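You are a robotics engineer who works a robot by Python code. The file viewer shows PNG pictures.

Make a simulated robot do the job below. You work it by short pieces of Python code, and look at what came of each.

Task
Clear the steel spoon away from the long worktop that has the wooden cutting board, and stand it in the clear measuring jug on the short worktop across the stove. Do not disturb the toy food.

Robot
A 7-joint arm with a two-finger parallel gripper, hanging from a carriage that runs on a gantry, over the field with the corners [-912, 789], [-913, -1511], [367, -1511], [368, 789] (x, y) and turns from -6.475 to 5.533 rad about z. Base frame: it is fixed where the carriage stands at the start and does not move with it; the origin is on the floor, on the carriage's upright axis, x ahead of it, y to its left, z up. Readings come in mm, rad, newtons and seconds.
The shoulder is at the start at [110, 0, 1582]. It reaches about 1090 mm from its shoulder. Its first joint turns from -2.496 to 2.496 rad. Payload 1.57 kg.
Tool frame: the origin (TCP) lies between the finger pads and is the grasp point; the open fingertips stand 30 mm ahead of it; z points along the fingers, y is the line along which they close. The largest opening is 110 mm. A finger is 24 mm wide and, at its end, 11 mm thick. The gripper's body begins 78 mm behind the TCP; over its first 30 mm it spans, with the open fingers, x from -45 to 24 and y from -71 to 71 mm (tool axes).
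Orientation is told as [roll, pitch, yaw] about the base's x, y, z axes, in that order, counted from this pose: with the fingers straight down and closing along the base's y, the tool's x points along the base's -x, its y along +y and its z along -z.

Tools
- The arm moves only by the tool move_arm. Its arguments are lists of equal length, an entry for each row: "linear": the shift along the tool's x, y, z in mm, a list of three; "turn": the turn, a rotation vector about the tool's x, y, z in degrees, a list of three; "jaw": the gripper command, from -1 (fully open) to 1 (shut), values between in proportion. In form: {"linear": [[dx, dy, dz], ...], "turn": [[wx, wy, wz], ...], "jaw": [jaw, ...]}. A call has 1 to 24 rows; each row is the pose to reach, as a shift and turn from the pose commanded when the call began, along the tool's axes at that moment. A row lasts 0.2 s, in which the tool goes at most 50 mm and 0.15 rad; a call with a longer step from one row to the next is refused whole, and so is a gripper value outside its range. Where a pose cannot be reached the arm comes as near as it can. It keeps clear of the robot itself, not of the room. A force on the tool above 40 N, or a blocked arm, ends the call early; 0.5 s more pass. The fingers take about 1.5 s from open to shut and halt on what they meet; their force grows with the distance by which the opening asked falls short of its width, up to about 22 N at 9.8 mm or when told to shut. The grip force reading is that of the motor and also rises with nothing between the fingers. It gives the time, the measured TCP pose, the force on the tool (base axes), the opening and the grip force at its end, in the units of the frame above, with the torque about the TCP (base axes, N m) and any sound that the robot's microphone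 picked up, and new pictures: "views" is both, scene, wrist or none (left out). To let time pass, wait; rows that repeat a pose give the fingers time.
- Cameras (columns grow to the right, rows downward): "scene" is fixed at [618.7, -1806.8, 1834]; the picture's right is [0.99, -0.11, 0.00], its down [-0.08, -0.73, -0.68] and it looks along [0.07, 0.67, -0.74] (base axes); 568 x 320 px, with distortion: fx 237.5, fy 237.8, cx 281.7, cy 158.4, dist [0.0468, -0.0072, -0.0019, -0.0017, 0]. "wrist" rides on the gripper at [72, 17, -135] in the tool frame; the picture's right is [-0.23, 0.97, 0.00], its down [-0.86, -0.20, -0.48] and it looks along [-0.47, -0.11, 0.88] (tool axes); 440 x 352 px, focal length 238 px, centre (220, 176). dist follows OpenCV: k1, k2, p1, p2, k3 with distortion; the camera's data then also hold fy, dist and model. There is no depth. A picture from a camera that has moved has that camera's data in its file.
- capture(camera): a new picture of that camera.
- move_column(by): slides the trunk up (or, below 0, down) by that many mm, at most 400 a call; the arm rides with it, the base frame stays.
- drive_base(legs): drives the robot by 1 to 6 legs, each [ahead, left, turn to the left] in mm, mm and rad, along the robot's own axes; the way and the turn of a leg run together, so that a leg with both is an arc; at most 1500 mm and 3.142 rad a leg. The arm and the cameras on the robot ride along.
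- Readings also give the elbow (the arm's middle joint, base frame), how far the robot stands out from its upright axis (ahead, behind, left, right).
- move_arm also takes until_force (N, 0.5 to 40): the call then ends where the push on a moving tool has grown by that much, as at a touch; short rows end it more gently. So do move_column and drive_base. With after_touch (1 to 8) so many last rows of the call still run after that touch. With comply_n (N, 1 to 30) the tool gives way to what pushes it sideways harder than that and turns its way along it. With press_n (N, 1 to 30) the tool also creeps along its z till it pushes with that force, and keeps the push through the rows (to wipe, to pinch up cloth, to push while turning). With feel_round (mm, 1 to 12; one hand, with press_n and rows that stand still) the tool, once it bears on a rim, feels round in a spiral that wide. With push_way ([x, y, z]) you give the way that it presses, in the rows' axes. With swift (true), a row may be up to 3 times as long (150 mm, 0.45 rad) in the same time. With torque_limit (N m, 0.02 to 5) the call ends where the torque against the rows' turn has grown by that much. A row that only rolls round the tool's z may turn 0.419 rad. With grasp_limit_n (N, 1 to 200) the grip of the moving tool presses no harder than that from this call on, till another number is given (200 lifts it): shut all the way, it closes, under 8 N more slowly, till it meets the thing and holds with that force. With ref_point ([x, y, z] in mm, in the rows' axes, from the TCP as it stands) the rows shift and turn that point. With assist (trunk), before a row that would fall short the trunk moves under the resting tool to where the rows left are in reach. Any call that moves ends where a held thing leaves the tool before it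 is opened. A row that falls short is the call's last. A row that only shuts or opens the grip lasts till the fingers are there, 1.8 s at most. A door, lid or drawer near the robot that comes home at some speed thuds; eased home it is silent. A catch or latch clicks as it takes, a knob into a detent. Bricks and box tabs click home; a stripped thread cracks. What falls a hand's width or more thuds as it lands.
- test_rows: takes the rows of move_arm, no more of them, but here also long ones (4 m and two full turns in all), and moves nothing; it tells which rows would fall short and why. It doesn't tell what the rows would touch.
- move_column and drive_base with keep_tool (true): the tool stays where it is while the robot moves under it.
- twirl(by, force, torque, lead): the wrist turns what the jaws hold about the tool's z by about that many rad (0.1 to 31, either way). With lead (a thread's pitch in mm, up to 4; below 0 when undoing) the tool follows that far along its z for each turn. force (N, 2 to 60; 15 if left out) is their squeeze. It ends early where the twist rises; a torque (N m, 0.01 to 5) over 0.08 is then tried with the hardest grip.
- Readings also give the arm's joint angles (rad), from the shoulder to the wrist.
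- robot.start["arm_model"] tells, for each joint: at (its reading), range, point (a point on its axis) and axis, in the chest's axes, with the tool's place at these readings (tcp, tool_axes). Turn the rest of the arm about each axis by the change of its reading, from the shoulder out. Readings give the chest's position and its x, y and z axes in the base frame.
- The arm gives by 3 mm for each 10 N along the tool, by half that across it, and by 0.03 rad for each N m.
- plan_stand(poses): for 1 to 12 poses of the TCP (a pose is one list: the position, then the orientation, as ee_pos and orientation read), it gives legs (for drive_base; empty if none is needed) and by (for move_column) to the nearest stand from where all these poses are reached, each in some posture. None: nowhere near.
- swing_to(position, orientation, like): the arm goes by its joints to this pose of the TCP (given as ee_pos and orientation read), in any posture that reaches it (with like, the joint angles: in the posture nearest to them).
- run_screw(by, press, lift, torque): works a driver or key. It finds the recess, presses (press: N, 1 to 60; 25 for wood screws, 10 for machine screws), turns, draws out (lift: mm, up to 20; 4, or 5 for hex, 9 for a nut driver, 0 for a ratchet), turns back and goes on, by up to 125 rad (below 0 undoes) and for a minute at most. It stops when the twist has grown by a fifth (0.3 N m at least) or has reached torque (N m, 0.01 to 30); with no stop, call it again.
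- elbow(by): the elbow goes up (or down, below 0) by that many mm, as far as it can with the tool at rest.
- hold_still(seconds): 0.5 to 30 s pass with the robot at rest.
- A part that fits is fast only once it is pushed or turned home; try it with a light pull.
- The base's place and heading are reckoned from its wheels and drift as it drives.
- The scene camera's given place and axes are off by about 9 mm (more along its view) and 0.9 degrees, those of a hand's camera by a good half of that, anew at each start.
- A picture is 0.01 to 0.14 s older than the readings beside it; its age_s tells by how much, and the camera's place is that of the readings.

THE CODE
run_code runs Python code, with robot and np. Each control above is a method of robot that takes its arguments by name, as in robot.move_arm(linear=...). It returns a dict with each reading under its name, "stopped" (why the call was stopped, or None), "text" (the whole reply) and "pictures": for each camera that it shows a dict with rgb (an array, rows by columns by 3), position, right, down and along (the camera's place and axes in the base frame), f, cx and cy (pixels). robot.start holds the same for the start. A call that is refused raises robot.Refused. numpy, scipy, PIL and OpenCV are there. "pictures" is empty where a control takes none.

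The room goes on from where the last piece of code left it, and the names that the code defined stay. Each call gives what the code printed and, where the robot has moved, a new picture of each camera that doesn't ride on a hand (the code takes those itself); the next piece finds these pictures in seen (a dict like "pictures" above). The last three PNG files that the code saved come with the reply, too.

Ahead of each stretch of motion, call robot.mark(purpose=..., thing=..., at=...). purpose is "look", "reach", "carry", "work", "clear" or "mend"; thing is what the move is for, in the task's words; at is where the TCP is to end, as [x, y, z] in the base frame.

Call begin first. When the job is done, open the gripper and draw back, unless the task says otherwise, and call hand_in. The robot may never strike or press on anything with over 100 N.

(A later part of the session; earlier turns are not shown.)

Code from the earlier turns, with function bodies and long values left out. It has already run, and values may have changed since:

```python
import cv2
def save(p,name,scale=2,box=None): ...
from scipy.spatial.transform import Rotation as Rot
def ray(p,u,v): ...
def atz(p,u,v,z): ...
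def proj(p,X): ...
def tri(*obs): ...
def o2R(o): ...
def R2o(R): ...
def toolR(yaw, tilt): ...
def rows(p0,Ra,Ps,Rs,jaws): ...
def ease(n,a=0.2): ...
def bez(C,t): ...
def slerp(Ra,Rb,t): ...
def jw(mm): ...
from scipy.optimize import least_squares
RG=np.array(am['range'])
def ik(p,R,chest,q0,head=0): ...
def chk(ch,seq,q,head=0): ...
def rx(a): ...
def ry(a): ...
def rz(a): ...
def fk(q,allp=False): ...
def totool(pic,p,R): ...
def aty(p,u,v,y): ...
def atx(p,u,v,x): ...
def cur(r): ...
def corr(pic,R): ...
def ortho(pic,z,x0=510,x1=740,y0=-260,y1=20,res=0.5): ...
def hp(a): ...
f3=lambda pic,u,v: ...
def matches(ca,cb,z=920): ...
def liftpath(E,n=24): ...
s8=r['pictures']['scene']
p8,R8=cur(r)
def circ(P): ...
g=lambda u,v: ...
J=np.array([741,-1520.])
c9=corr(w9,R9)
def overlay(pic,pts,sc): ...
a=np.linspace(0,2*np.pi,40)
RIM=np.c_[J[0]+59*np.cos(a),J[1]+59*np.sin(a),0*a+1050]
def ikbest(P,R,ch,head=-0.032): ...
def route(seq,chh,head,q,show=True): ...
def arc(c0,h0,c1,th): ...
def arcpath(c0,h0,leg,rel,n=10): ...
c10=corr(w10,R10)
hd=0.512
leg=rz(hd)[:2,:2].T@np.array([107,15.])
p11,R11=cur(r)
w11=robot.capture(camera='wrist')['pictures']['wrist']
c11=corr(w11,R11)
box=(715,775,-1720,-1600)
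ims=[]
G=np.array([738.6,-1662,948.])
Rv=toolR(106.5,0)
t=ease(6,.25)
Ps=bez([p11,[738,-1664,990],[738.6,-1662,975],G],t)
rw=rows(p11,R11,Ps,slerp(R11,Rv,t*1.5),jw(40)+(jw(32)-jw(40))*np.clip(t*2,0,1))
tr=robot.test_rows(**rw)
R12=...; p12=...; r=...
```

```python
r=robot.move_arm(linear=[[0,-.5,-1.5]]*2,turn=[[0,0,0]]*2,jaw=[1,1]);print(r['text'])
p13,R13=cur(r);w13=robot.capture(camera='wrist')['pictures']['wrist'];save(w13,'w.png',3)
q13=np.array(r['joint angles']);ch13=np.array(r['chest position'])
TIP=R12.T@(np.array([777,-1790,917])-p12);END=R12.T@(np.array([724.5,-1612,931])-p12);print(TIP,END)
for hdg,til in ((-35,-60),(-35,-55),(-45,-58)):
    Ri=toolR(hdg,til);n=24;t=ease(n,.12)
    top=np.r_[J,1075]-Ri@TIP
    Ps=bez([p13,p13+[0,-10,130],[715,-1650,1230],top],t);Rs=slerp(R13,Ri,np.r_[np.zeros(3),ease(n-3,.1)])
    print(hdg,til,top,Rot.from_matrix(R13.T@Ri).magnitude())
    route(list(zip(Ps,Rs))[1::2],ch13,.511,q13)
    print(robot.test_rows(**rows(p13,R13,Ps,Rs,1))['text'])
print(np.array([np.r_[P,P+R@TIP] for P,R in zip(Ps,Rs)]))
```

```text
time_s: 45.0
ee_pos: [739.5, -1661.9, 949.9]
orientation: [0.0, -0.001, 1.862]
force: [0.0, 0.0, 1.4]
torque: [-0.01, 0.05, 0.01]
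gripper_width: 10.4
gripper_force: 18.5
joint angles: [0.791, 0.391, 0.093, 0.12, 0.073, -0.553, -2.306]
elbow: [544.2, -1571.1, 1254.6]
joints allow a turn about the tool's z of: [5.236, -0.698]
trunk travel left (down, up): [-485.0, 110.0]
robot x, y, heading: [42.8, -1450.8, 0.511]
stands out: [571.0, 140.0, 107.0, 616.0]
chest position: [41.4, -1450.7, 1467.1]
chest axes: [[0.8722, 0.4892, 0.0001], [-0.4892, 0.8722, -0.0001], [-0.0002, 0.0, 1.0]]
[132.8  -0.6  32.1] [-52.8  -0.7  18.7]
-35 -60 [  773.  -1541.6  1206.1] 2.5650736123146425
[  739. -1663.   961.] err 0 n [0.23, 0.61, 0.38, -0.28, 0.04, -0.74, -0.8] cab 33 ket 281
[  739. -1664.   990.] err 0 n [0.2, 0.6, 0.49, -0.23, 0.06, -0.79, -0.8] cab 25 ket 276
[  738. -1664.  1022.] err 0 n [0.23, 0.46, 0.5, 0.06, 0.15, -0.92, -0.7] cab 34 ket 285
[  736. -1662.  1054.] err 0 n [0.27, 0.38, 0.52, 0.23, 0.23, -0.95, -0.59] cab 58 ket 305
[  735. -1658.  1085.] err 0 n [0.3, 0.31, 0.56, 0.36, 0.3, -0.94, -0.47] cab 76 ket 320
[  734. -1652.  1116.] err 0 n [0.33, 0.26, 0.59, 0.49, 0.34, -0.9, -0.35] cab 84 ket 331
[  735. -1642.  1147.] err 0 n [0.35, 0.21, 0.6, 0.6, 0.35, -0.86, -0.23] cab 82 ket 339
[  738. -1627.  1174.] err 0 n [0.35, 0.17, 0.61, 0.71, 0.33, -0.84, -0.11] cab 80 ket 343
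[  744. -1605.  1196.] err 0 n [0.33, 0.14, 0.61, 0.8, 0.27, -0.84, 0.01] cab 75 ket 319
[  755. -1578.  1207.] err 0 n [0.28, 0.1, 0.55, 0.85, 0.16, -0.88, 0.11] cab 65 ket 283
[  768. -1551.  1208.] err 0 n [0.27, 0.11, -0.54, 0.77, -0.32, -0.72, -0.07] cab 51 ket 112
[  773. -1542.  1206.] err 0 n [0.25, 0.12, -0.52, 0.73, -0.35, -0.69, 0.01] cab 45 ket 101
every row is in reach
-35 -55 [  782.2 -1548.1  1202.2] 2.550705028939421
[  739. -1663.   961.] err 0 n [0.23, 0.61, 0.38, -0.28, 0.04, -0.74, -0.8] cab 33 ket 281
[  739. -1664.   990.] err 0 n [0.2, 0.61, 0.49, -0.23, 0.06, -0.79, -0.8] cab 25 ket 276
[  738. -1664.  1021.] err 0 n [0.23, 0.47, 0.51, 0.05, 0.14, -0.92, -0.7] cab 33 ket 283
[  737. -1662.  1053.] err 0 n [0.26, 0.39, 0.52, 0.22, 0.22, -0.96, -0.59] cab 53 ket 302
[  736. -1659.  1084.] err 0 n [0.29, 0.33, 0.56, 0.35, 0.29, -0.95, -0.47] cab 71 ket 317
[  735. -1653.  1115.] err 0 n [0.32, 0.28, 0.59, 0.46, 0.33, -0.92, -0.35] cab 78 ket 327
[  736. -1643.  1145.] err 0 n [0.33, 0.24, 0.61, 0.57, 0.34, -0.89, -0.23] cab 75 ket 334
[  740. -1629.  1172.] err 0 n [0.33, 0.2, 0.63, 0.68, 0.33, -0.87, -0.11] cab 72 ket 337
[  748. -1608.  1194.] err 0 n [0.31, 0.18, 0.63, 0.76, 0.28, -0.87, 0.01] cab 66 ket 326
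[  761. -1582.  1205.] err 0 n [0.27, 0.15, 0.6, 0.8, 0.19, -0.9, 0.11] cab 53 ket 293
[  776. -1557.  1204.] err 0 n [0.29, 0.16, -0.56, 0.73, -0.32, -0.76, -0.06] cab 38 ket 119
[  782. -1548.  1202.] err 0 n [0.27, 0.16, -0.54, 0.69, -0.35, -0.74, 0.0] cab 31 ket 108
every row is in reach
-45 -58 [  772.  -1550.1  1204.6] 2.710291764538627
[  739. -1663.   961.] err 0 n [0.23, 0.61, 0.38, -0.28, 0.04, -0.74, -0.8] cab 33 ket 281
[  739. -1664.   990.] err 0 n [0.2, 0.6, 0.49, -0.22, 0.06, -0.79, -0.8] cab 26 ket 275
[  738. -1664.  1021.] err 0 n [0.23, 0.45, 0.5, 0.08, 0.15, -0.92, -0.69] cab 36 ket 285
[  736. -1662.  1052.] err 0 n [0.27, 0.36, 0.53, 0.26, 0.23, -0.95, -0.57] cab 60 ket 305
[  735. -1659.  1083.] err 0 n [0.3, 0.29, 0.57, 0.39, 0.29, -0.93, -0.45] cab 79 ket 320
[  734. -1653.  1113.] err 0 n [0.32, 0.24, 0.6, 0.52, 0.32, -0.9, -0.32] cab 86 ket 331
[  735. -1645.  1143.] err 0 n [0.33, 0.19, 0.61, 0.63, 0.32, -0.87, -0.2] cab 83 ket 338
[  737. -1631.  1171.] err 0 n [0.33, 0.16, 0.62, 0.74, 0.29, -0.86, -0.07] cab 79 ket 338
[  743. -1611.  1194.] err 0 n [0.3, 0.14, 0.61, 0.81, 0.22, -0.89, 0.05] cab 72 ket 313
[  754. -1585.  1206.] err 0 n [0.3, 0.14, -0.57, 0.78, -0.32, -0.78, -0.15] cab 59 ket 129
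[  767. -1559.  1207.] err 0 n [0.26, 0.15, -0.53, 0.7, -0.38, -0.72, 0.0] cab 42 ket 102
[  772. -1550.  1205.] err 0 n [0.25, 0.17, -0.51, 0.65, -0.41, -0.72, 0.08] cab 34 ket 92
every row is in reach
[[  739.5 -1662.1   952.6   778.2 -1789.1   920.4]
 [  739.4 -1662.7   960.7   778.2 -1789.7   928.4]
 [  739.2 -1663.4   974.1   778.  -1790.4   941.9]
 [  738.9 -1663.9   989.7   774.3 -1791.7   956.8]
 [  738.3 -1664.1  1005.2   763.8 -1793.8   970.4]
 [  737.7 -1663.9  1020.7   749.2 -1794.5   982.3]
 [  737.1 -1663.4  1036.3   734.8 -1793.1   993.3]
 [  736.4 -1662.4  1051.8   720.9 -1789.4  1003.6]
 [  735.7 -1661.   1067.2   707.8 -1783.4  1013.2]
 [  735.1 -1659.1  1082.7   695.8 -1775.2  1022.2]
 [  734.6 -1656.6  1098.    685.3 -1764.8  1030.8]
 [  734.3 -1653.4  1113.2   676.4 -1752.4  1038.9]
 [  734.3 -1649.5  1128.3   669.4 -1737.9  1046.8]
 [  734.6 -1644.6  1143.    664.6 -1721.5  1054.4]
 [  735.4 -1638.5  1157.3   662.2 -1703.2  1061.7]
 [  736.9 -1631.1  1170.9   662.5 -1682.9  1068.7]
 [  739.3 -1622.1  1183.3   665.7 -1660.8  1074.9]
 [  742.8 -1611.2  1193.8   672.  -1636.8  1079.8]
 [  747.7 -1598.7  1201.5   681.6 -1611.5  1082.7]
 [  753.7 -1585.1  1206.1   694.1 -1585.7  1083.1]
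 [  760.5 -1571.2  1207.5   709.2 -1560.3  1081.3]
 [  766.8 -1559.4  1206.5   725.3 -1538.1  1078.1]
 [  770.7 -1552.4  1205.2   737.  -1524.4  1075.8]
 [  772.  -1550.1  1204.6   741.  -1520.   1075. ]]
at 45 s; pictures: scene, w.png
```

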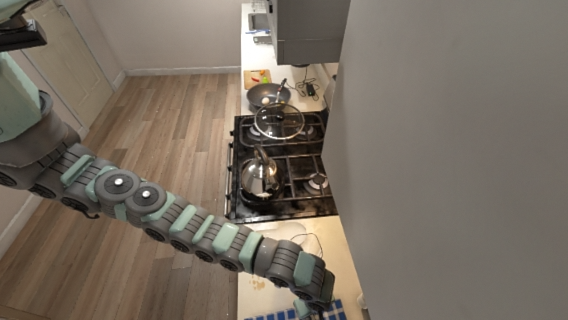

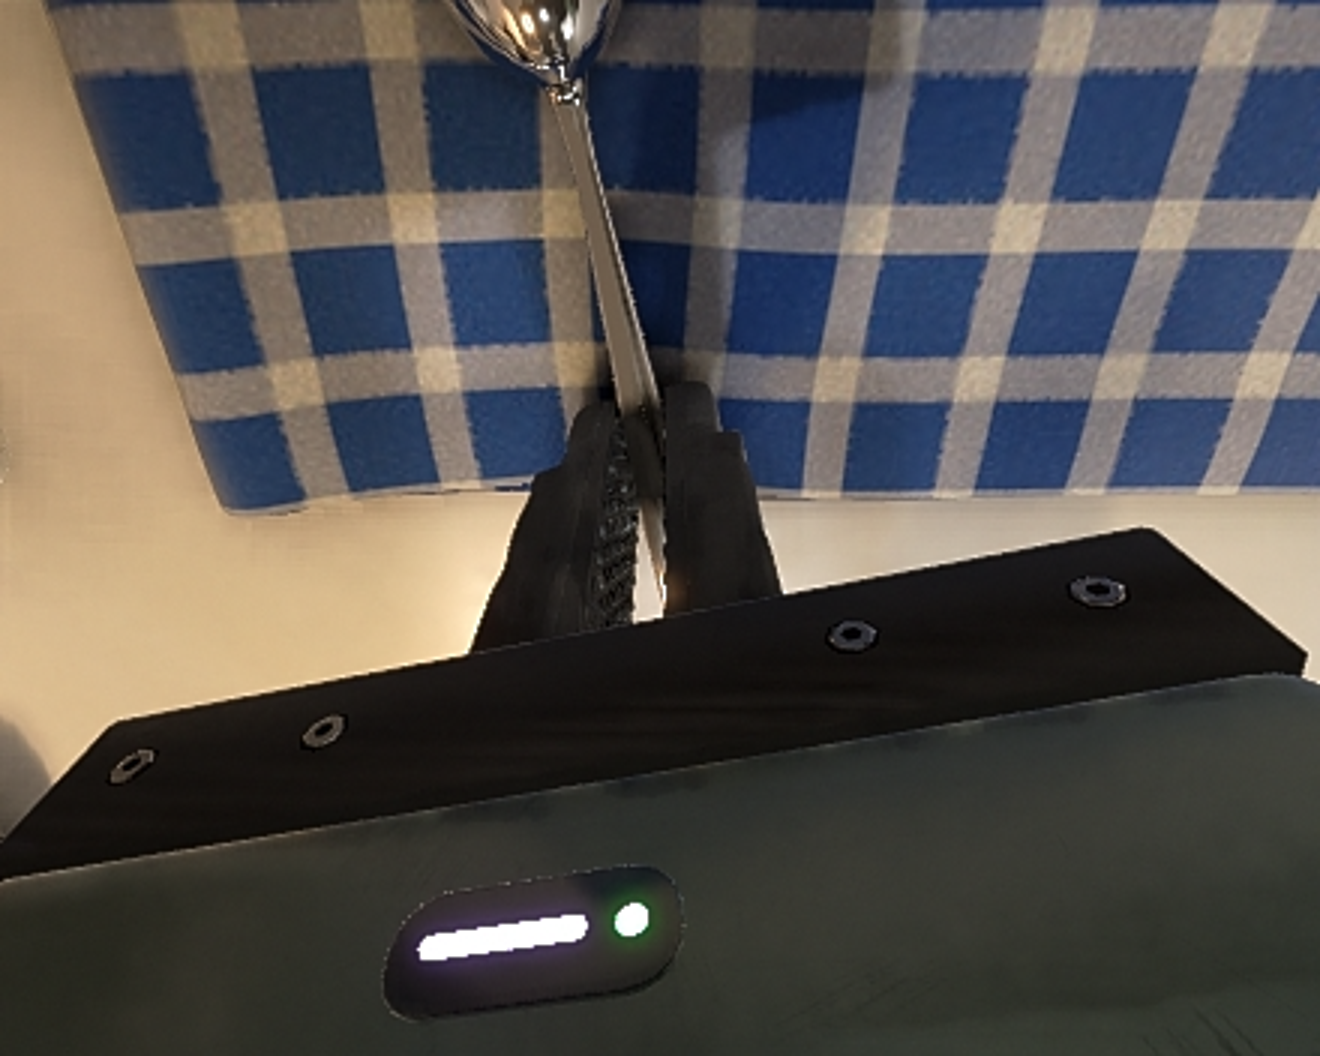

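```python
robot.mark(purpose='carry',thing='steel spoon',at=[736,-1664,985])
t=ease(3,.3)
r=robot.move_arm(**rows(p13,R13,bez([p13,p13+[-3,-2,35]],t),[R13]*3,1),views='wrist');print(r['text'])
p14,R14=cur(r);w14=r['pictures']['wrist'];save(w14,'w.png',3)
q14=np.array(r['joint angles'])
Ri=toolR(-35,-65);n=23;t=ease(n,.13)
top=np.r_[J+[-4,-6],1088]-Ri@TIP
Ps=bez([p14,p14+[-12,-8,120],[715,-1650,1250],top],t);Rs=slerp(R14,Ri,t)
route(list(zip(Ps,Rs))[::2],ch13,.511,q14)
print(np.array([np.r_[P,P+R@TIP,P+R@[-45,0,-78]] for P,R in zip(Ps,Rs)]))
rw=rows(p14,R14,Ps,Rs,1);print(robot.test_rows(**rw)['text'])
```

```text
time_s: 46.1
ee_pos: [737.3, -1663.7, 982.8]
orientation: [0.0, -0.003, 1.862]
force: [1.1, 0.7, 0.8]
torque: [0.03, 0.02, 0.01]
gripper_width: 10.1
gripper_force: 20.7
joint angles: [0.789, 0.38, 0.101, 0.168, 0.087, -0.607, -2.302]
elbow: [539.4, -1569.5, 1263.2]
joints allow a turn about the tool's z of: [5.411, -0.698]
trunk travel left (down, up): [-485.0, 110.0]
robot x, y, heading: [42.8, -1450.8, 0.511]
stands out: [568.0, 140.0, 107.0, 616.0]
chest position: [41.3, -1450.7, 1467.1]
chest axes: [[0.8722, 0.4892, 0.0], [-0.4892, 0.8722, 0.0], [0.0, 0.0, 1.0]]
[  737. -1664.   985.] err 0 n [0.2, 0.6, 0.48, -0.23, 0.06, -0.79, -0.8] cab 28 ket 276
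[  735. -1665.  1007.] err 0 n [0.23, 0.47, 0.5, 0.01, 0.13, -0.9, -0.73] cab 39 ket 281
[  732. -1665.  1039.] err 0 n [0.27, 0.38, 0.51, 0.2, 0.22, -0.95, -0.62] cab 59 ket 303
[  730. -1664.  1070.] err 0 n [0.3, 0.32, 0.55, 0.34, 0.29, -0.94, -0.52] cab 82 ket 320
[  728. -1660.  1102.] err 0 n [0.33, 0.26, 0.58, 0.46, 0.34, -0.9, -0.41] cab 93 ket 332
[  727. -1654.  1134.] err 0 n [0.36, 0.21, 0.59, 0.57, 0.37, -0.86, -0.3] cab 93 ket 343
[  727. -1644.  1164.] err 0 n [0.38, 0.17, 0.6, 0.68, 0.36, -0.82, -0.18] cab 93 ket 349
[  730. -1629.  1192.] err 0 n [0.38, 0.13, 0.6, 0.79, 0.32, -0.8, -0.07] cab 92 ket 344
[  736. -1606.  1214.] err 0 n [0.35, 0.1, 0.58, 0.87, 0.24, -0.82, 0.04] cab 88 ket 317
[  745. -1578.  1225.] err 0 n [0.29, 0.08, -0.54, 0.88, -0.25, -0.76, -0.18] cab 78 ket 136
[  756. -1551.  1224.] err 0 n [0.24, 0.08, -0.52, 0.82, -0.32, -0.68, -0.06] cab 65 ket 109
[  760. -1541.  1222.] err 0 n [0.23, 0.08, -0.5, 0.79, -0.35, -0.65, -0.0] cab 60 ket 101
[[  737.  -1663.9   985.5   773.8 -1791.3   952.4   724.2 -1621.3  1063.8]
 [  736.2 -1664.3   993.4   767.1 -1792.8   958.7   723.4 -1622.7  1072.3]
 [  735.  -1664.9  1006.7   756.1 -1794.4   968.7   721.9 -1624.9  1086.4]
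 [  733.5 -1665.2  1022.7   743.1 -1794.7   980.1   719.9 -1627.2  1103.1]
 [  732.1 -1665.1  1038.6   730.6 -1793.1   990.8   717.8 -1629.   1119.8]
 [  730.9 -1664.6  1054.5   718.7 -1789.7  1001.    715.5 -1630.3  1136.4]
 [  729.7 -1663.6  1070.5   707.7 -1784.5  1010.7   713.2 -1631.1  1152.8]
 [  728.7 -1662.1  1086.4   697.7 -1777.5  1020.1   710.8 -1631.2  1169. ]
 [  727.9 -1660.   1102.2   688.9 -1768.7  1029.2   708.3 -1630.6  1185. ]
 [  727.3 -1657.3  1117.9   681.6 -1758.2  1038.    706.  -1629.2  1200.8]
 [  727.  -1653.8  1133.5   675.8 -1746.   1046.7   703.8 -1626.8  1216.3]
 [  727.  -1649.3  1148.9   671.7 -1732.1  1055.3   701.8 -1623.2  1231.3]
 [  727.4 -1643.9  1163.9   669.4 -1716.4  1063.7   700.2 -1618.4  1245.9]
 [  728.4 -1637.   1178.4   669.2 -1699.   1071.9   699.1 -1612.   1259.8]
 [  730.  -1628.7  1191.9   671.2 -1679.6  1079.6   698.6 -1603.8  1272.6]
 [  732.4 -1618.5  1204.    675.4 -1658.4  1086.4   699.1 -1593.6  1283.8]
 [  735.8 -1606.4  1213.9   682.1 -1635.4  1091.6   700.5 -1581.2  1292.7]
 [  740.1 -1592.7  1220.9   691.2 -1610.9  1094.6   703.  -1566.9  1298.7]
 [  745.2 -1578.1  1224.6   702.3 -1586.   1095.1   706.4 -1551.4  1301.3]
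 [  750.8 -1563.1  1225.3   715.2 -1561.3  1093.4   710.4 -1535.4  1300.9]
 [  755.6 -1550.7  1224.    727.  -1541.3  1090.7   714.1 -1522.   1298.6]
 [  758.5 -1543.4  1222.5   734.5 -1529.8  1088.7   716.4 -1514.   1296.5]
 [  759.5 -1541.   1221.9   737.  -1526.   1088.    717.2 -1511.4  1295.7]]
every row is in reach
at 46 s; pictures: scene, w.png
```

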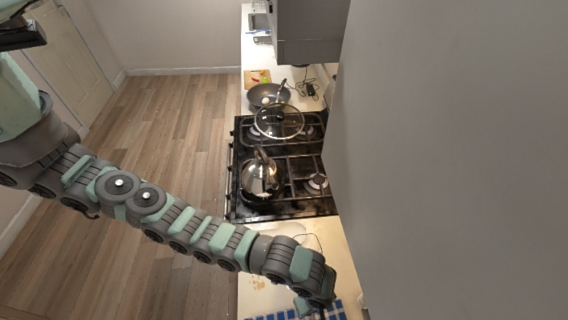

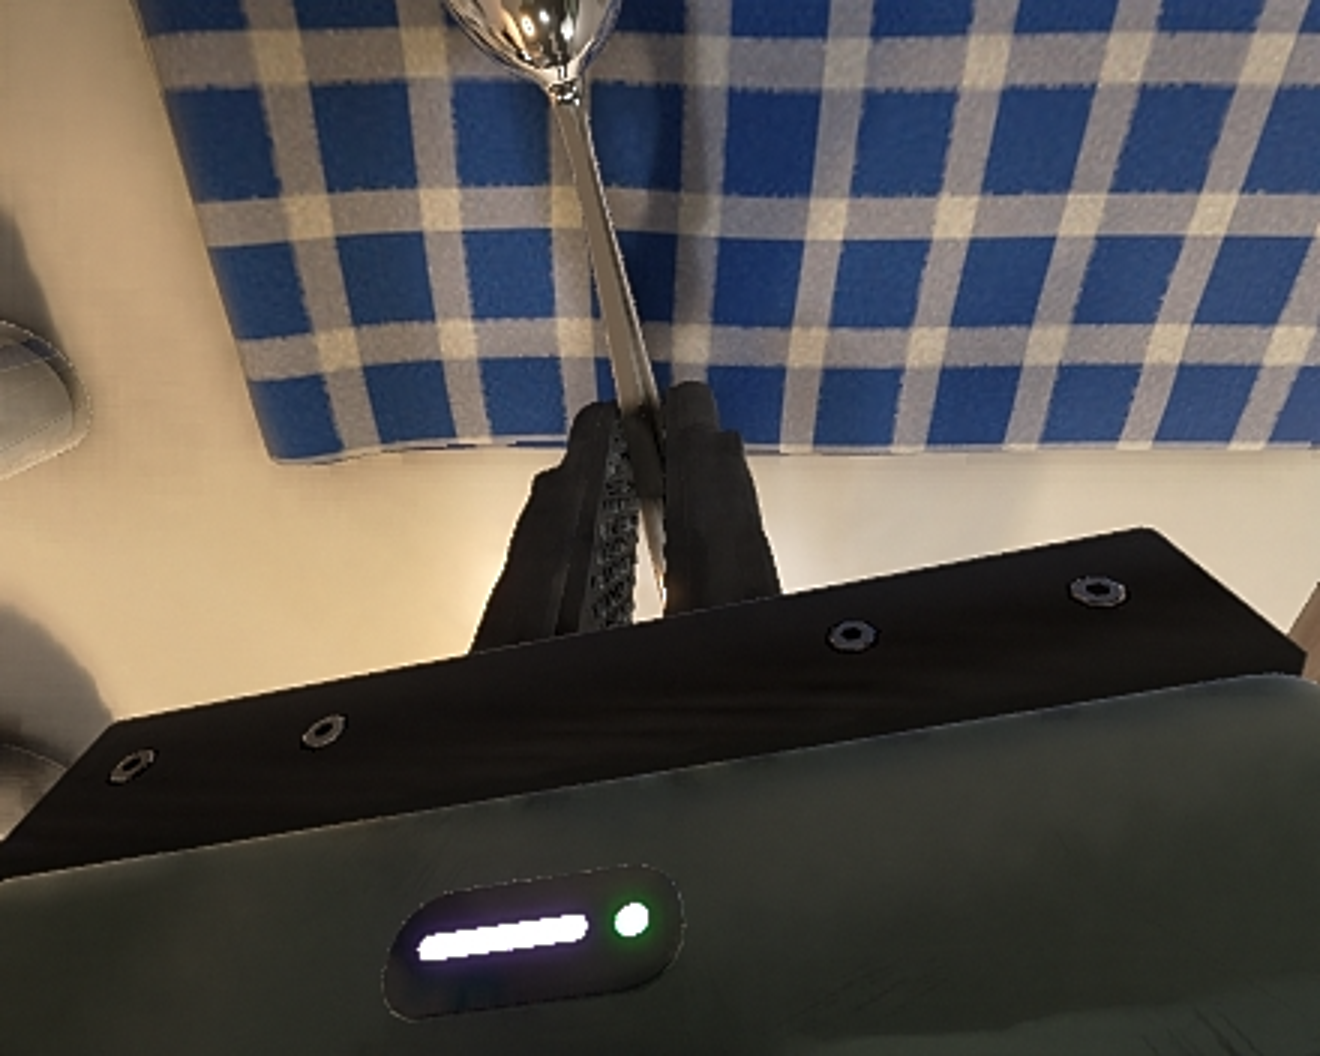

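```python
robot.mark(purpose='carry',thing='steel spoon',at=top.tolist())
r=robot.move_arm(**rw,views='both');print(r['text'])
p15,R15=cur(r);w15=r['pictures']['wrist'];s15=r['pictures']['scene']
save(w15,'w.png',2.5)
pts=[p15+R15@np.array(X) for X in (TIP,END,[-12,16,30],[-12,-16,30],[-22,55,-78],[-22,-55,-78])]
save(overlay(s15,np.r_[pts,RIM],7),'a.png',1,(230*7,170*7,370*7,300*7))
pts8=[p8+R8@np.array(X) for X in ([-12,16,30],[-12,-16,30],[-22,55,-78],[-22,-55,-78])]
save(overlay(s8,np.r_[pts8,RIM],7),'b.png',1,(130*7,170*7,340*7,300*7))
print(pts[0],pts[1])
```

```text
time_s: 51.0
ee_pos: [760.2, -1540.7, 1221.5]
orientation: [-0.002, -1.135, -0.612]
force: [-0.2, 0.0, 0.1]
torque: [-0.01, -0.01, -0.01]
gripper_width: 10.1
gripper_force: 21.4
joint angles: [0.422, 0.145, 0.086, 0.565, -0.485, -0.571, 0.375]
elbow: [422.3, -1400.5, 1164.1]
joints allow a turn about the tool's z of: [3.142, -4.014]
trunk travel left (down, up): [-485.0, 110.0]
robot x, y, heading: [42.8, -1450.8, 0.511]
stands out: [611.0, 140.0, 100.0, 466.0]
chest position: [41.3, -1450.6, 1466.8]
chest axes: [[0.8721, 0.4892, 0.0], [-0.4892, 0.8721, 0.0001], [0.0, -0.0001, 1.0]]
[  737.7 -1525.8  1087.6] [  791.9 -1563.8  1261.5]
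at 51 s; pictures: scene, w.png, a.png, b.png
```

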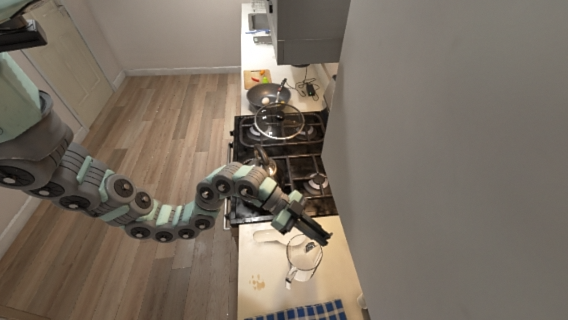

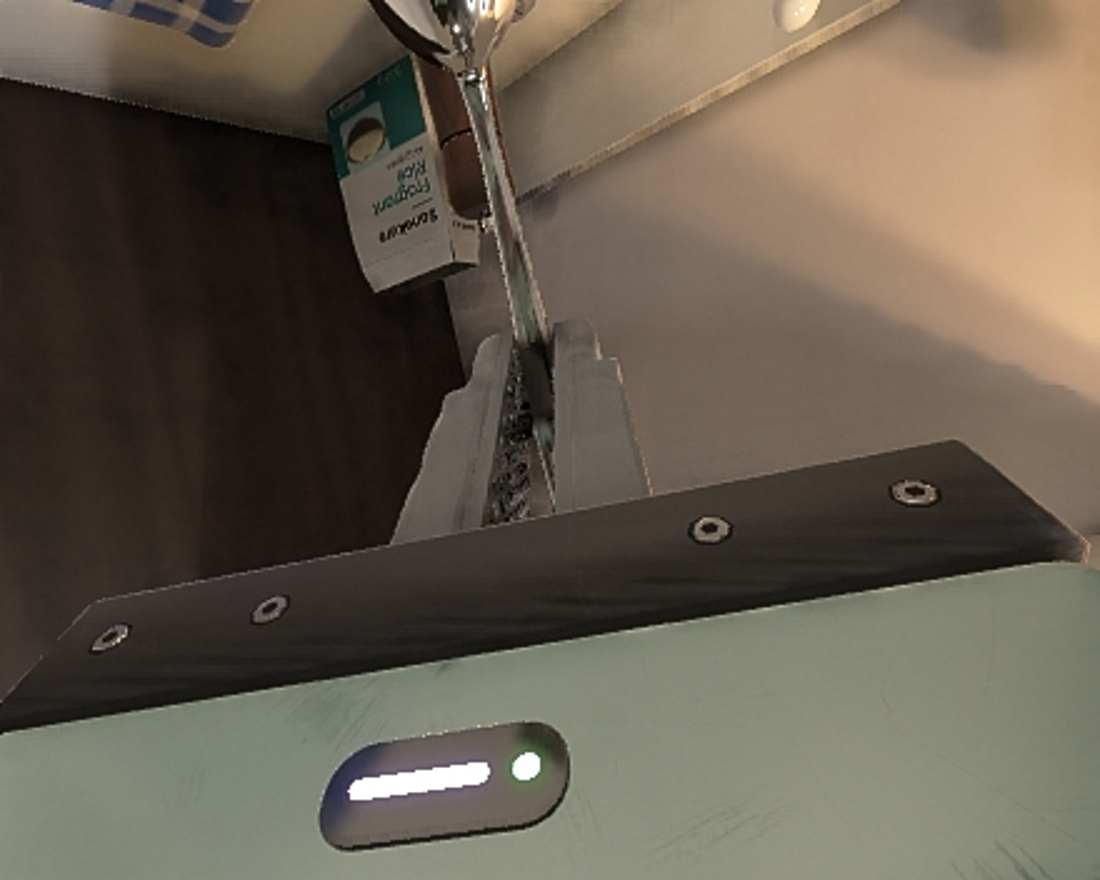

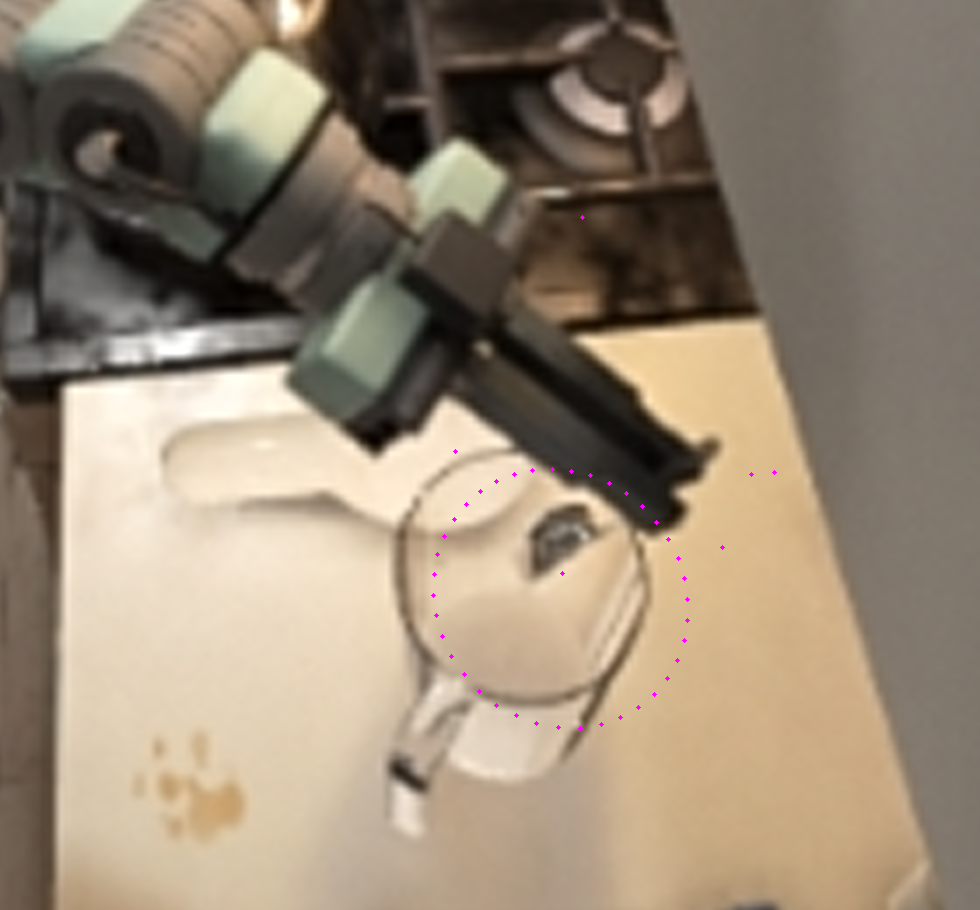

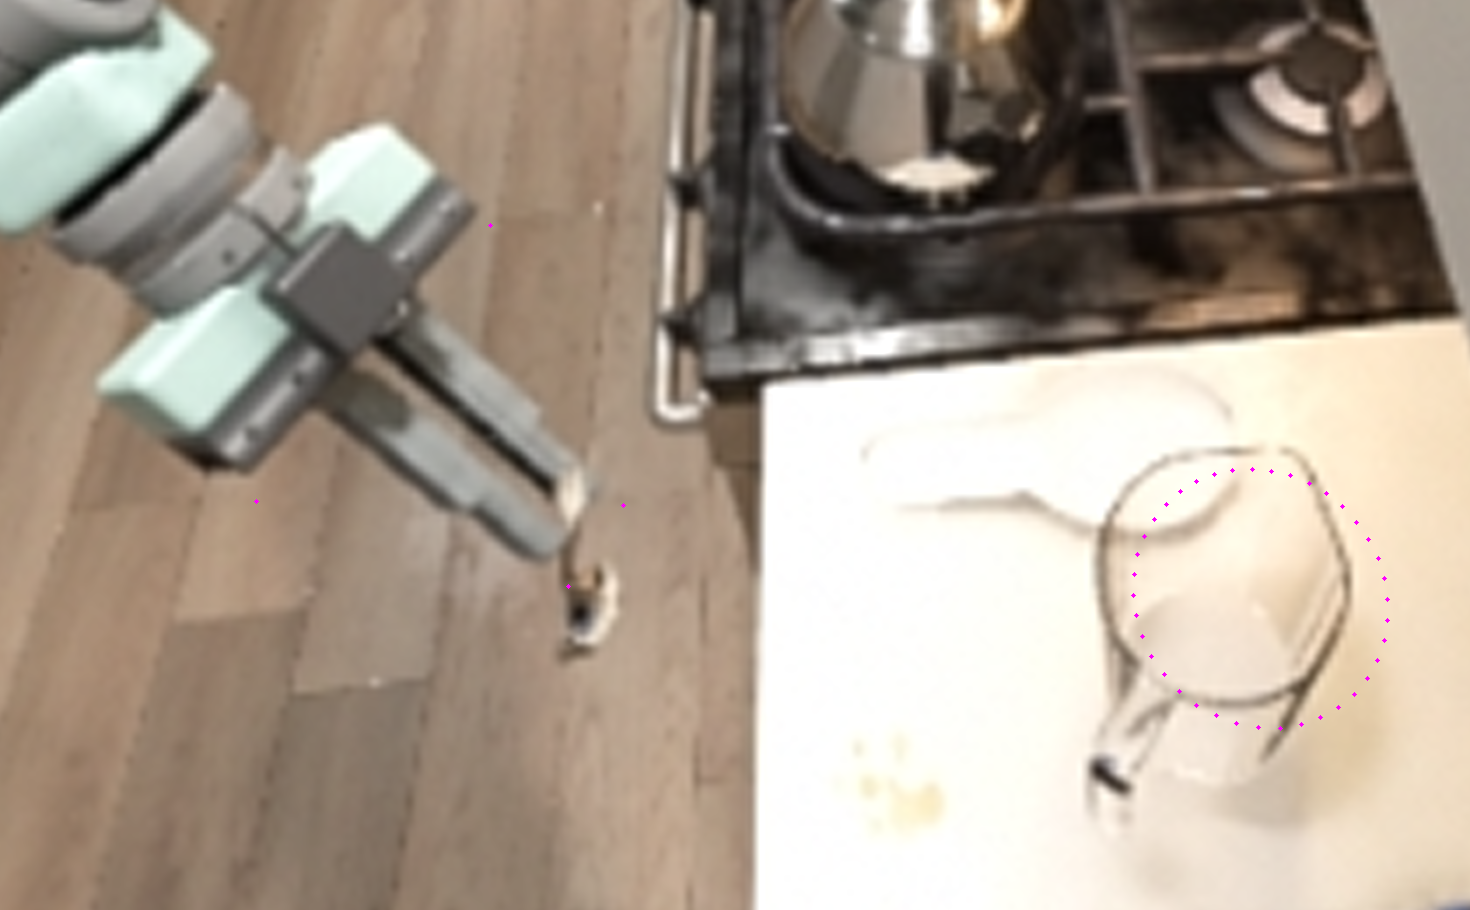

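```python
J2=np.array([745,-1517.]);sd=np.array([np.cos(np.radians(-35)),np.sin(np.radians(-35))])
Rf=toolR(-33,-60);PF=np.r_[J2+6*sd,1068]
q15=np.array(r['joint angles'])
n=10;t=ease(n,.25);Ps=bez([p15,np.r_[PF[:2]+[3,-4],1180],PF],t);Rs=slerp(R15,Rf,t)
def iknear(P,R,chh,head,q):
    H=rz(head);pl=H.T@(P-chh);Rl=H.T@R
    f=lambda x:np.r_[fk(x)[0]-pl,300*Rot.from_matrix(Rl.T@fk(x)[1]).as_rotvec(),3*(x-q)]
    return least_squares(f,q,bounds=(RG[:,0],RG[:,1])).x
q=q15
for P,R in list(zip(Ps,Rs))+[(PF-[0,0,30],Rf)]: q=iknear(P,R,ch13,.511,q)
print(q.round(2).tolist());print(fk(q,True)[2]@rz(.511).T+ch13)
print(np.array([P+R@TIP for P,R in zip(Ps,Rs)]))
rw=rows(p15,R15,Ps,Rs,1);print(robot.test_rows(**rw)['text'])
```

```text
[0.44, 0.07, 0.01, 0.49, -0.55, -0.43, 0.55]
[[  137.3 -1396.9  1467.1]
 [  141.6 -1396.6  1402.2]
 [  150.2 -1396.   1337.8]
 [  163.  -1395.1  1274.1]
 [  175.9 -1395.1  1210.4]
 [  188.8 -1395.9  1146.7]
 [  230.3 -1394.5  1096.6]
 [  290.4 -1391.3  1072.2]
 [  354.9 -1387.   1079.1]
 [  408.4 -1382.6  1115.7]
 [  457.8 -1378.6  1149.5]
 [  520.3 -1388.4  1164.3]
 [  580.6 -1410.7  1154.6]
 [  624.2 -1438.9  1124.5]
 [  749.9 -1520.4  1038. ]]
[[  736.8 -1524.2  1083.8]
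 [  734.3 -1520.1  1072.1]
 [  731.  -1515.1  1053.3]
 [  728.  -1511.   1033.2]
 [  725.4 -1507.8  1013. ]
 [  723.  -1505.1   992.8]
 [  720.7 -1502.9   972.5]
 [  718.8 -1501.2   953.2]
 [  717.6 -1500.2   941. ]
 [  717.2 -1499.9   936.9]]
every row is in reach
at 51 s; pictures: scene
```

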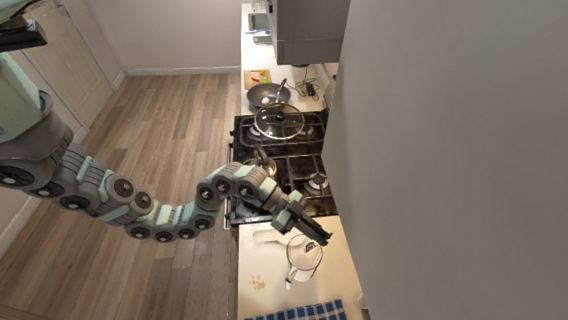

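```python
robot.mark(purpose='carry',thing='steel spoon',at=[750,-1520,1045])
r=robot.move_arm(**rw,views='both');print(r['text'])
p16,R16=cur(r);w16=robot.capture(camera='wrist')['pictures']['wrist'];s16=r['pictures']['scene'];c16=corr(w16,R16)
RIM2=RIM+np.r_[J2-J,0]
save(overlay(c16,RIM2,3),'w.png',1);save(s16,'a.png',8,(240,185,360,300))
```

```text
time_s: 53.4
ee_pos: [748.6, -1521.5, 1068.0]
orientation: [-0.006, -1.048, -0.574]
force: [-0.4, -0.2, -0.1]
torque: [0.03, -0.01, -0.01]
gripper_width: 10.1
gripper_force: 21.0
joint angles: [0.433, 0.075, 0.026, 0.515, -0.529, -0.464, 0.51]
elbow: [365.0, -1389.2, 1089.5]
joints allow a turn about the tool's z of: [2.967, -4.189]
trunk travel left (down, up): [-485.0, 110.0]
robot x, y, heading: [42.8, -1450.8, 0.511]
stands out: [612.0, 140.0, 101.0, 444.0]
chest position: [41.3, -1450.7, 1466.8]
chest axes: [[0.8722, 0.4892, 0.0], [-0.4892, 0.8722, -0.0001], [-0.0001, 0.0001, 1.0]]
at 53 s; pictures: scene, w.png, a.png
```

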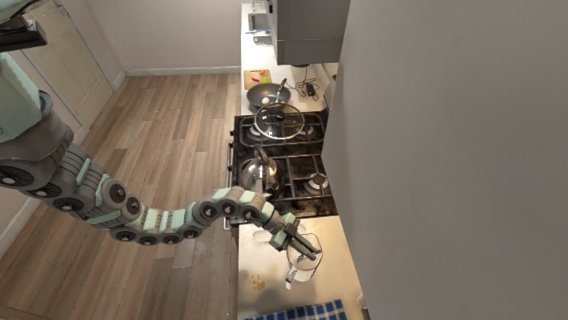

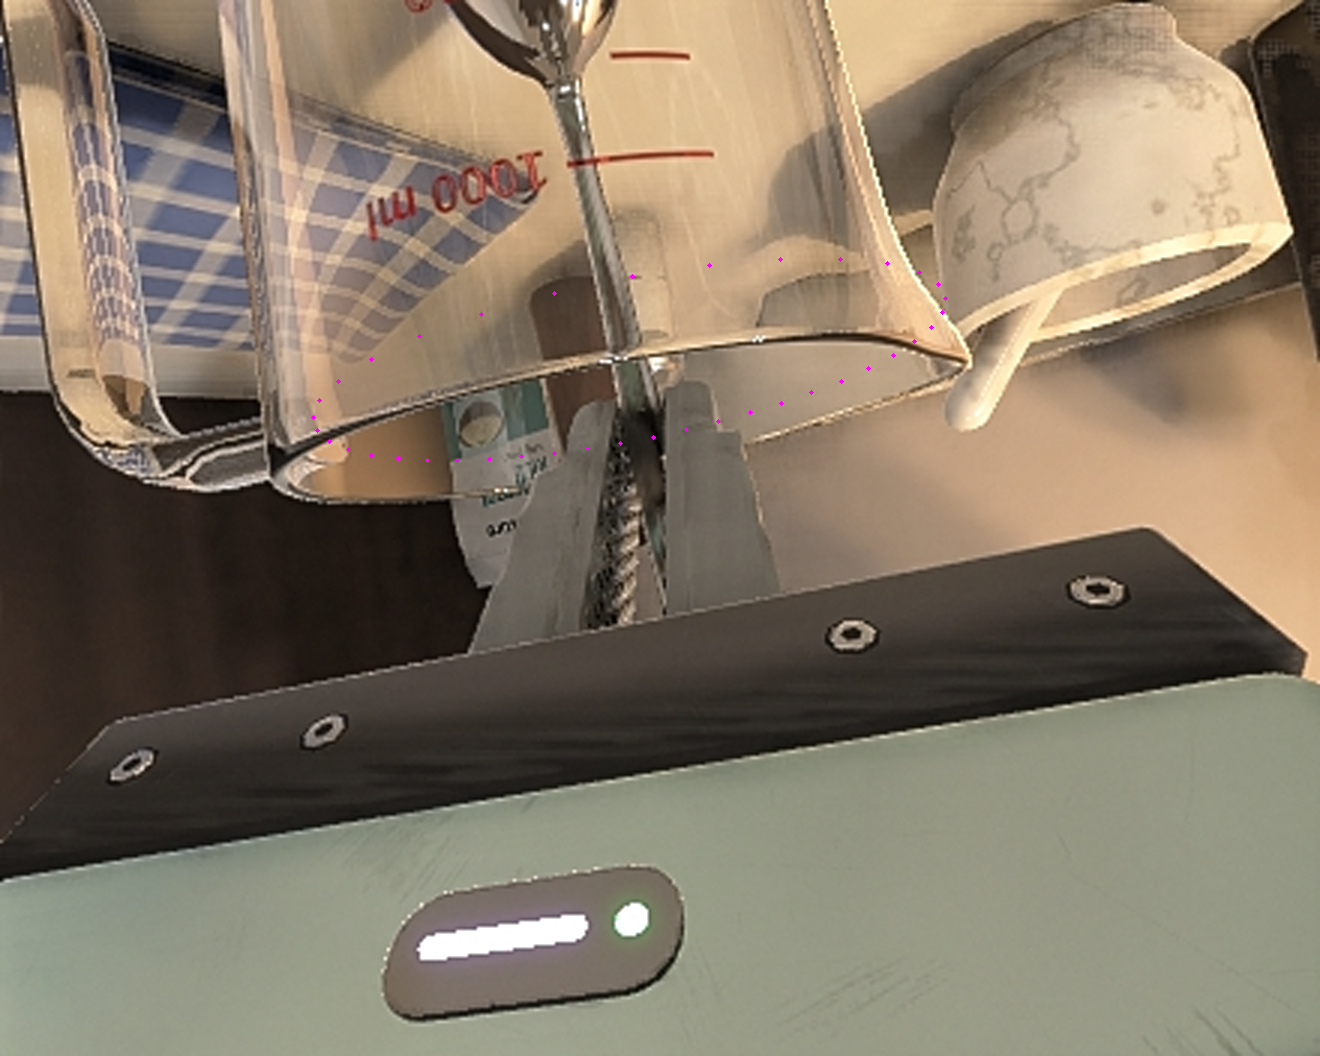

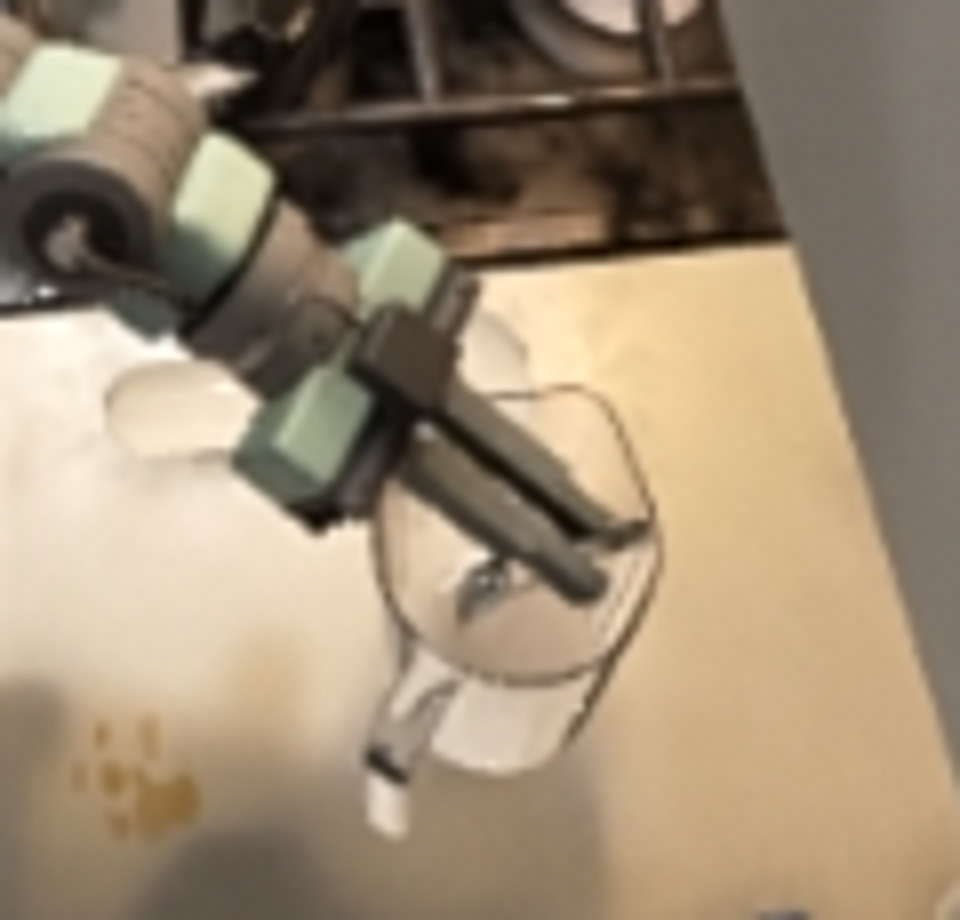

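```python
rp=[(274,478),(320,438),(420,401),(520,374),(620,355),(720,343),(310,498),(380,501),(460,497),(515,492)]
for z in (1054,1058,1060,1062,1064):
    print(z,circ([atz(*f3(c16,*q),z) for q in rp]))
def f(x):
    Q=Rot.from_rotvec(x[4]*c16['right']+x[5]*c16['along']).as_matrix();b=dict(c16)
    for k in('right','down','along'): b[k]=Q@c16[k]
    aa=np.linspace(0,2*np.pi,3000);U=proj(b,np.c_[x[0]+x[3]*np.cos(aa),x[1]+x[3]*np.sin(aa),0*aa+x[2]])
    return np.r_[[np.linalg.norm(U-(np.array(q)/3-.33),axis=1).min() for q in rp],(x[3]-58)/1,x[4:]/.01]
so=least_squares(f,[743,-1520,1060,58,0,0],diff_step=None,x_scale=[1,1,1,1,.01,.01]);print(so.x.round(3).tolist(),so.fun)
C=so.x[:3];sd=R16[:2,2]/np.linalg.norm(R16[:2,2]);vd=R16[:2,1]
for n,X in dict(tip=TIP,end=END,tcp=[0,0,0],ftip=[-12,0,30],body=[24,0,-78],fing=[12,0,-60]).items():
    d=p16+R16@np.array(X)-C;print(n,round(d[:2]@sd),round(d[:2]@vd),round(d[2]),round(d[2]+C[2]))
```

```text
1054 (array([  760.2, -1542. ]), np.float64(69.7), 0.84)
1058 (array([  742.8, -1526. ]), np.float64(60.0), 0.72)
1060 (array([  734.1, -1518. ]), np.float64(55.2), 0.66)
1062 (array([  725.4, -1510. ]), np.float64(50.3), 0.6)
1064 (array([  716.7, -1502. ]), np.float64(45.5), 0.55)
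[738.467, -1522.34, 1059.229, 57.997, -0.002, -0.001] [ 0.1  0.1  0.2  0.2  0.2  0.2  0.1  0.4  0.2  0.3 -0.  -0.2 -0.1]
tip -30 5 -122 937
end 51 6 45 1104
tcp 8 6 9 1068
ftip 40 6 4 1063
body -72 6 27 1086
fing -50 6 28 1088
at 53 s; pictures: none, as the robot has not moved
```

```python
Rf2=toolR(-33,-57);PF2=np.r_[C[:2]+9*sd+1*vd,1041]
t=np.linspace(0,1,9)[1:];Ps=bez([p16,np.r_[PF2[:2],1060],PF2],t);Rs=slerp(R16,Rf2,t*2)
r=robot.move_arm(**rows(p16,R16,Ps,Rs,1),until_force=2.5,views='both');print(r['text'])
p17,R17=cur(r);w17=robot.capture(camera='wrist')['pictures']['wrist'];s17=r['pictures']['scene'];c17=corr(w17,R17)
RIM3=np.c_[C[0]+58*np.cos(a),C[1]+58*np.sin(a),0*a+C[2]]
save(overlay(c17,RIM3,3),'w.png',1);save(s17,'a.png',8,(240,185,360,300));print(p17+R17@TIP)
```

```text
time_s: 55.5
ee_pos: [747.4, -1525.1, 1051.6]
orientation: [0.005, -0.996, -0.58]
force: [0.4, 0.6, -0.6]
torque: [0.03, -0.02, -0.05]
gripper_width: 10.1
gripper_force: 21.3
joint angles: [0.463, 0.075, 0.017, 0.51, -0.489, -0.468, 0.489]
elbow: [366.1, -1393.9, 1091.2]
joints allow a turn about the tool's z of: [2.967, -4.189]
trunk travel left (down, up): [-485.0, 110.0]
robot x, y, heading: [42.8, -1450.8, 0.511]
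stands out: [609.0, 140.0, 102.0, 445.0]
chest position: [41.3, -1450.7, 1466.8]
chest axes: [[0.8722, 0.4892, 0.0], [-0.4892, 0.8722, 0.0], [0.0, 0.0, 1.0]]
stopped in row 8: the force on the tool changed by as much as was asked; the commanded pose now lies on the row's line, as far along as the tool got
[  709.3 -1500.7   922.7]
at 55 s; pictures: scene, w.png, a.png
```

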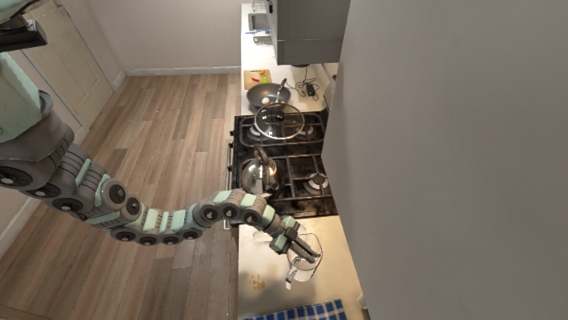

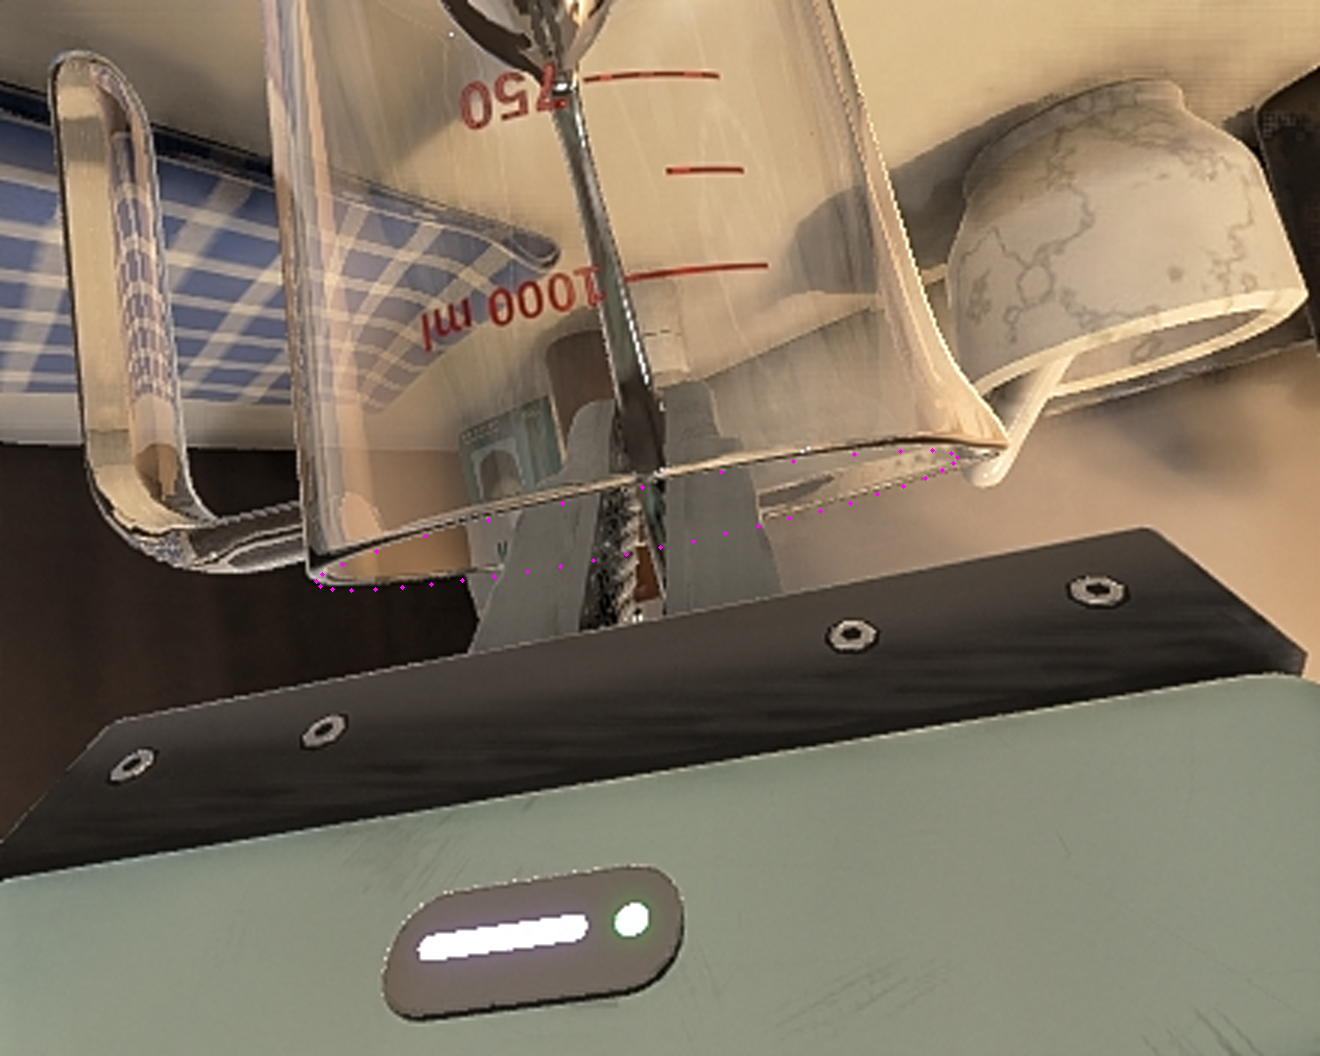

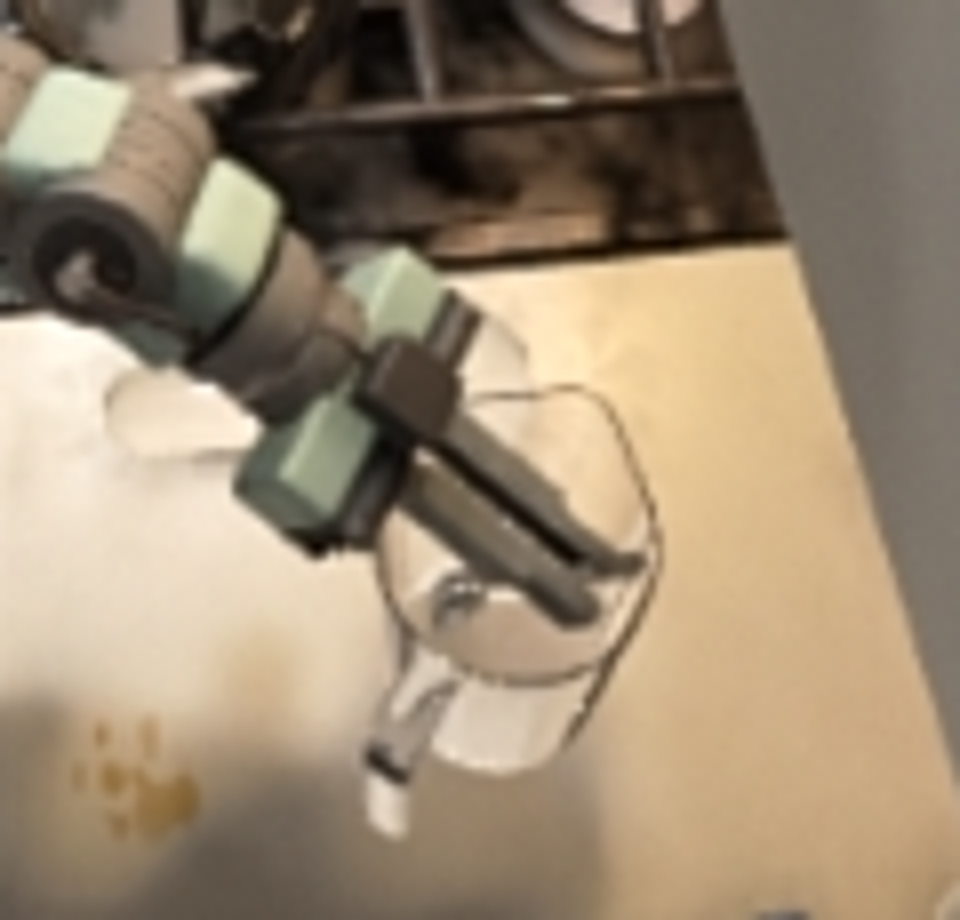

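```python
robot.mark(purpose='clear',thing='steel spoon',at=p17.tolist())
r=robot.move_arm(linear=[[0,0,0]],turn=[[0,0,0]],jaw=[jw(24)],views='both');print(r['text'])
p18,R18=cur(r);w18=robot.capture(camera='wrist')['pictures']['wrist'];s18=robot.capture(camera='scene')['pictures']['scene']
save(w18,'w.png',2.5);save(s18,'a.png',8,(240,185,360,300))
q18=np.array(r['joint angles'])
s3=np.r_[sd,0]
for back,up in ((60,90),(80,100),(40,110)):
    t=ease(9,.25);Ps=bez([p18,p18-R18[:,2]*50+[0,0,5],p18-s3*back+[0,0,up]],t)
    route([(Ps[-1],R18)],ch13,.511,q18);print(robot.test_rows(**rows(p18,R18,Ps,[R18]*9,0))['text'])
```

```text
time_s: 56.2
ee_pos: [747.4, -1525.0, 1051.5]
orientation: [0.007, -0.996, -0.576]
force: [0.7, 0.7, -0.9]
mean force: [0.04, -0.02, -0.17]
torque: [-0.02, -0.02, 0.0]
gripper_width: 24.0
gripper_force: 0.0
joint angles: [0.463, 0.075, 0.017, 0.51, -0.489, -0.468, 0.489]
elbow: [366.1, -1393.9, 1091.2]
joints allow a turn about the tool's z of: [2.967, -4.189]
trunk travel left (down, up): [-485.0, 110.0]
robot x, y, heading: [42.8, -1450.8, 0.511]
stands out: [615.0, 140.0, 102.0, 449.0]
chest position: [41.3, -1450.7, 1466.8]
chest axes: [[0.8722, 0.4892, 0.0], [-0.4892, 0.8722, 0.0], [0.0, 0.0, 1.0]]
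[  697. -1492.  1142.] err 0 n [0.16, -0.04, -0.53, 0.89, -0.36, -0.68, -0.01] cab 139 ket 118
every row is in reach
[  681. -1481.  1152.] err 0 n [0.13, -0.05, -0.54, 0.94, -0.38, -0.7, -0.01] cab 149 ket 125
every row is in reach
[  714. -1503.  1162.] err 0 n [0.18, 0.0, -0.54, 0.87, -0.36, -0.7, -0.02] cab 115 ket 108
every row is in reach
at 56 s; pictures: scene, w.png, a.png
```

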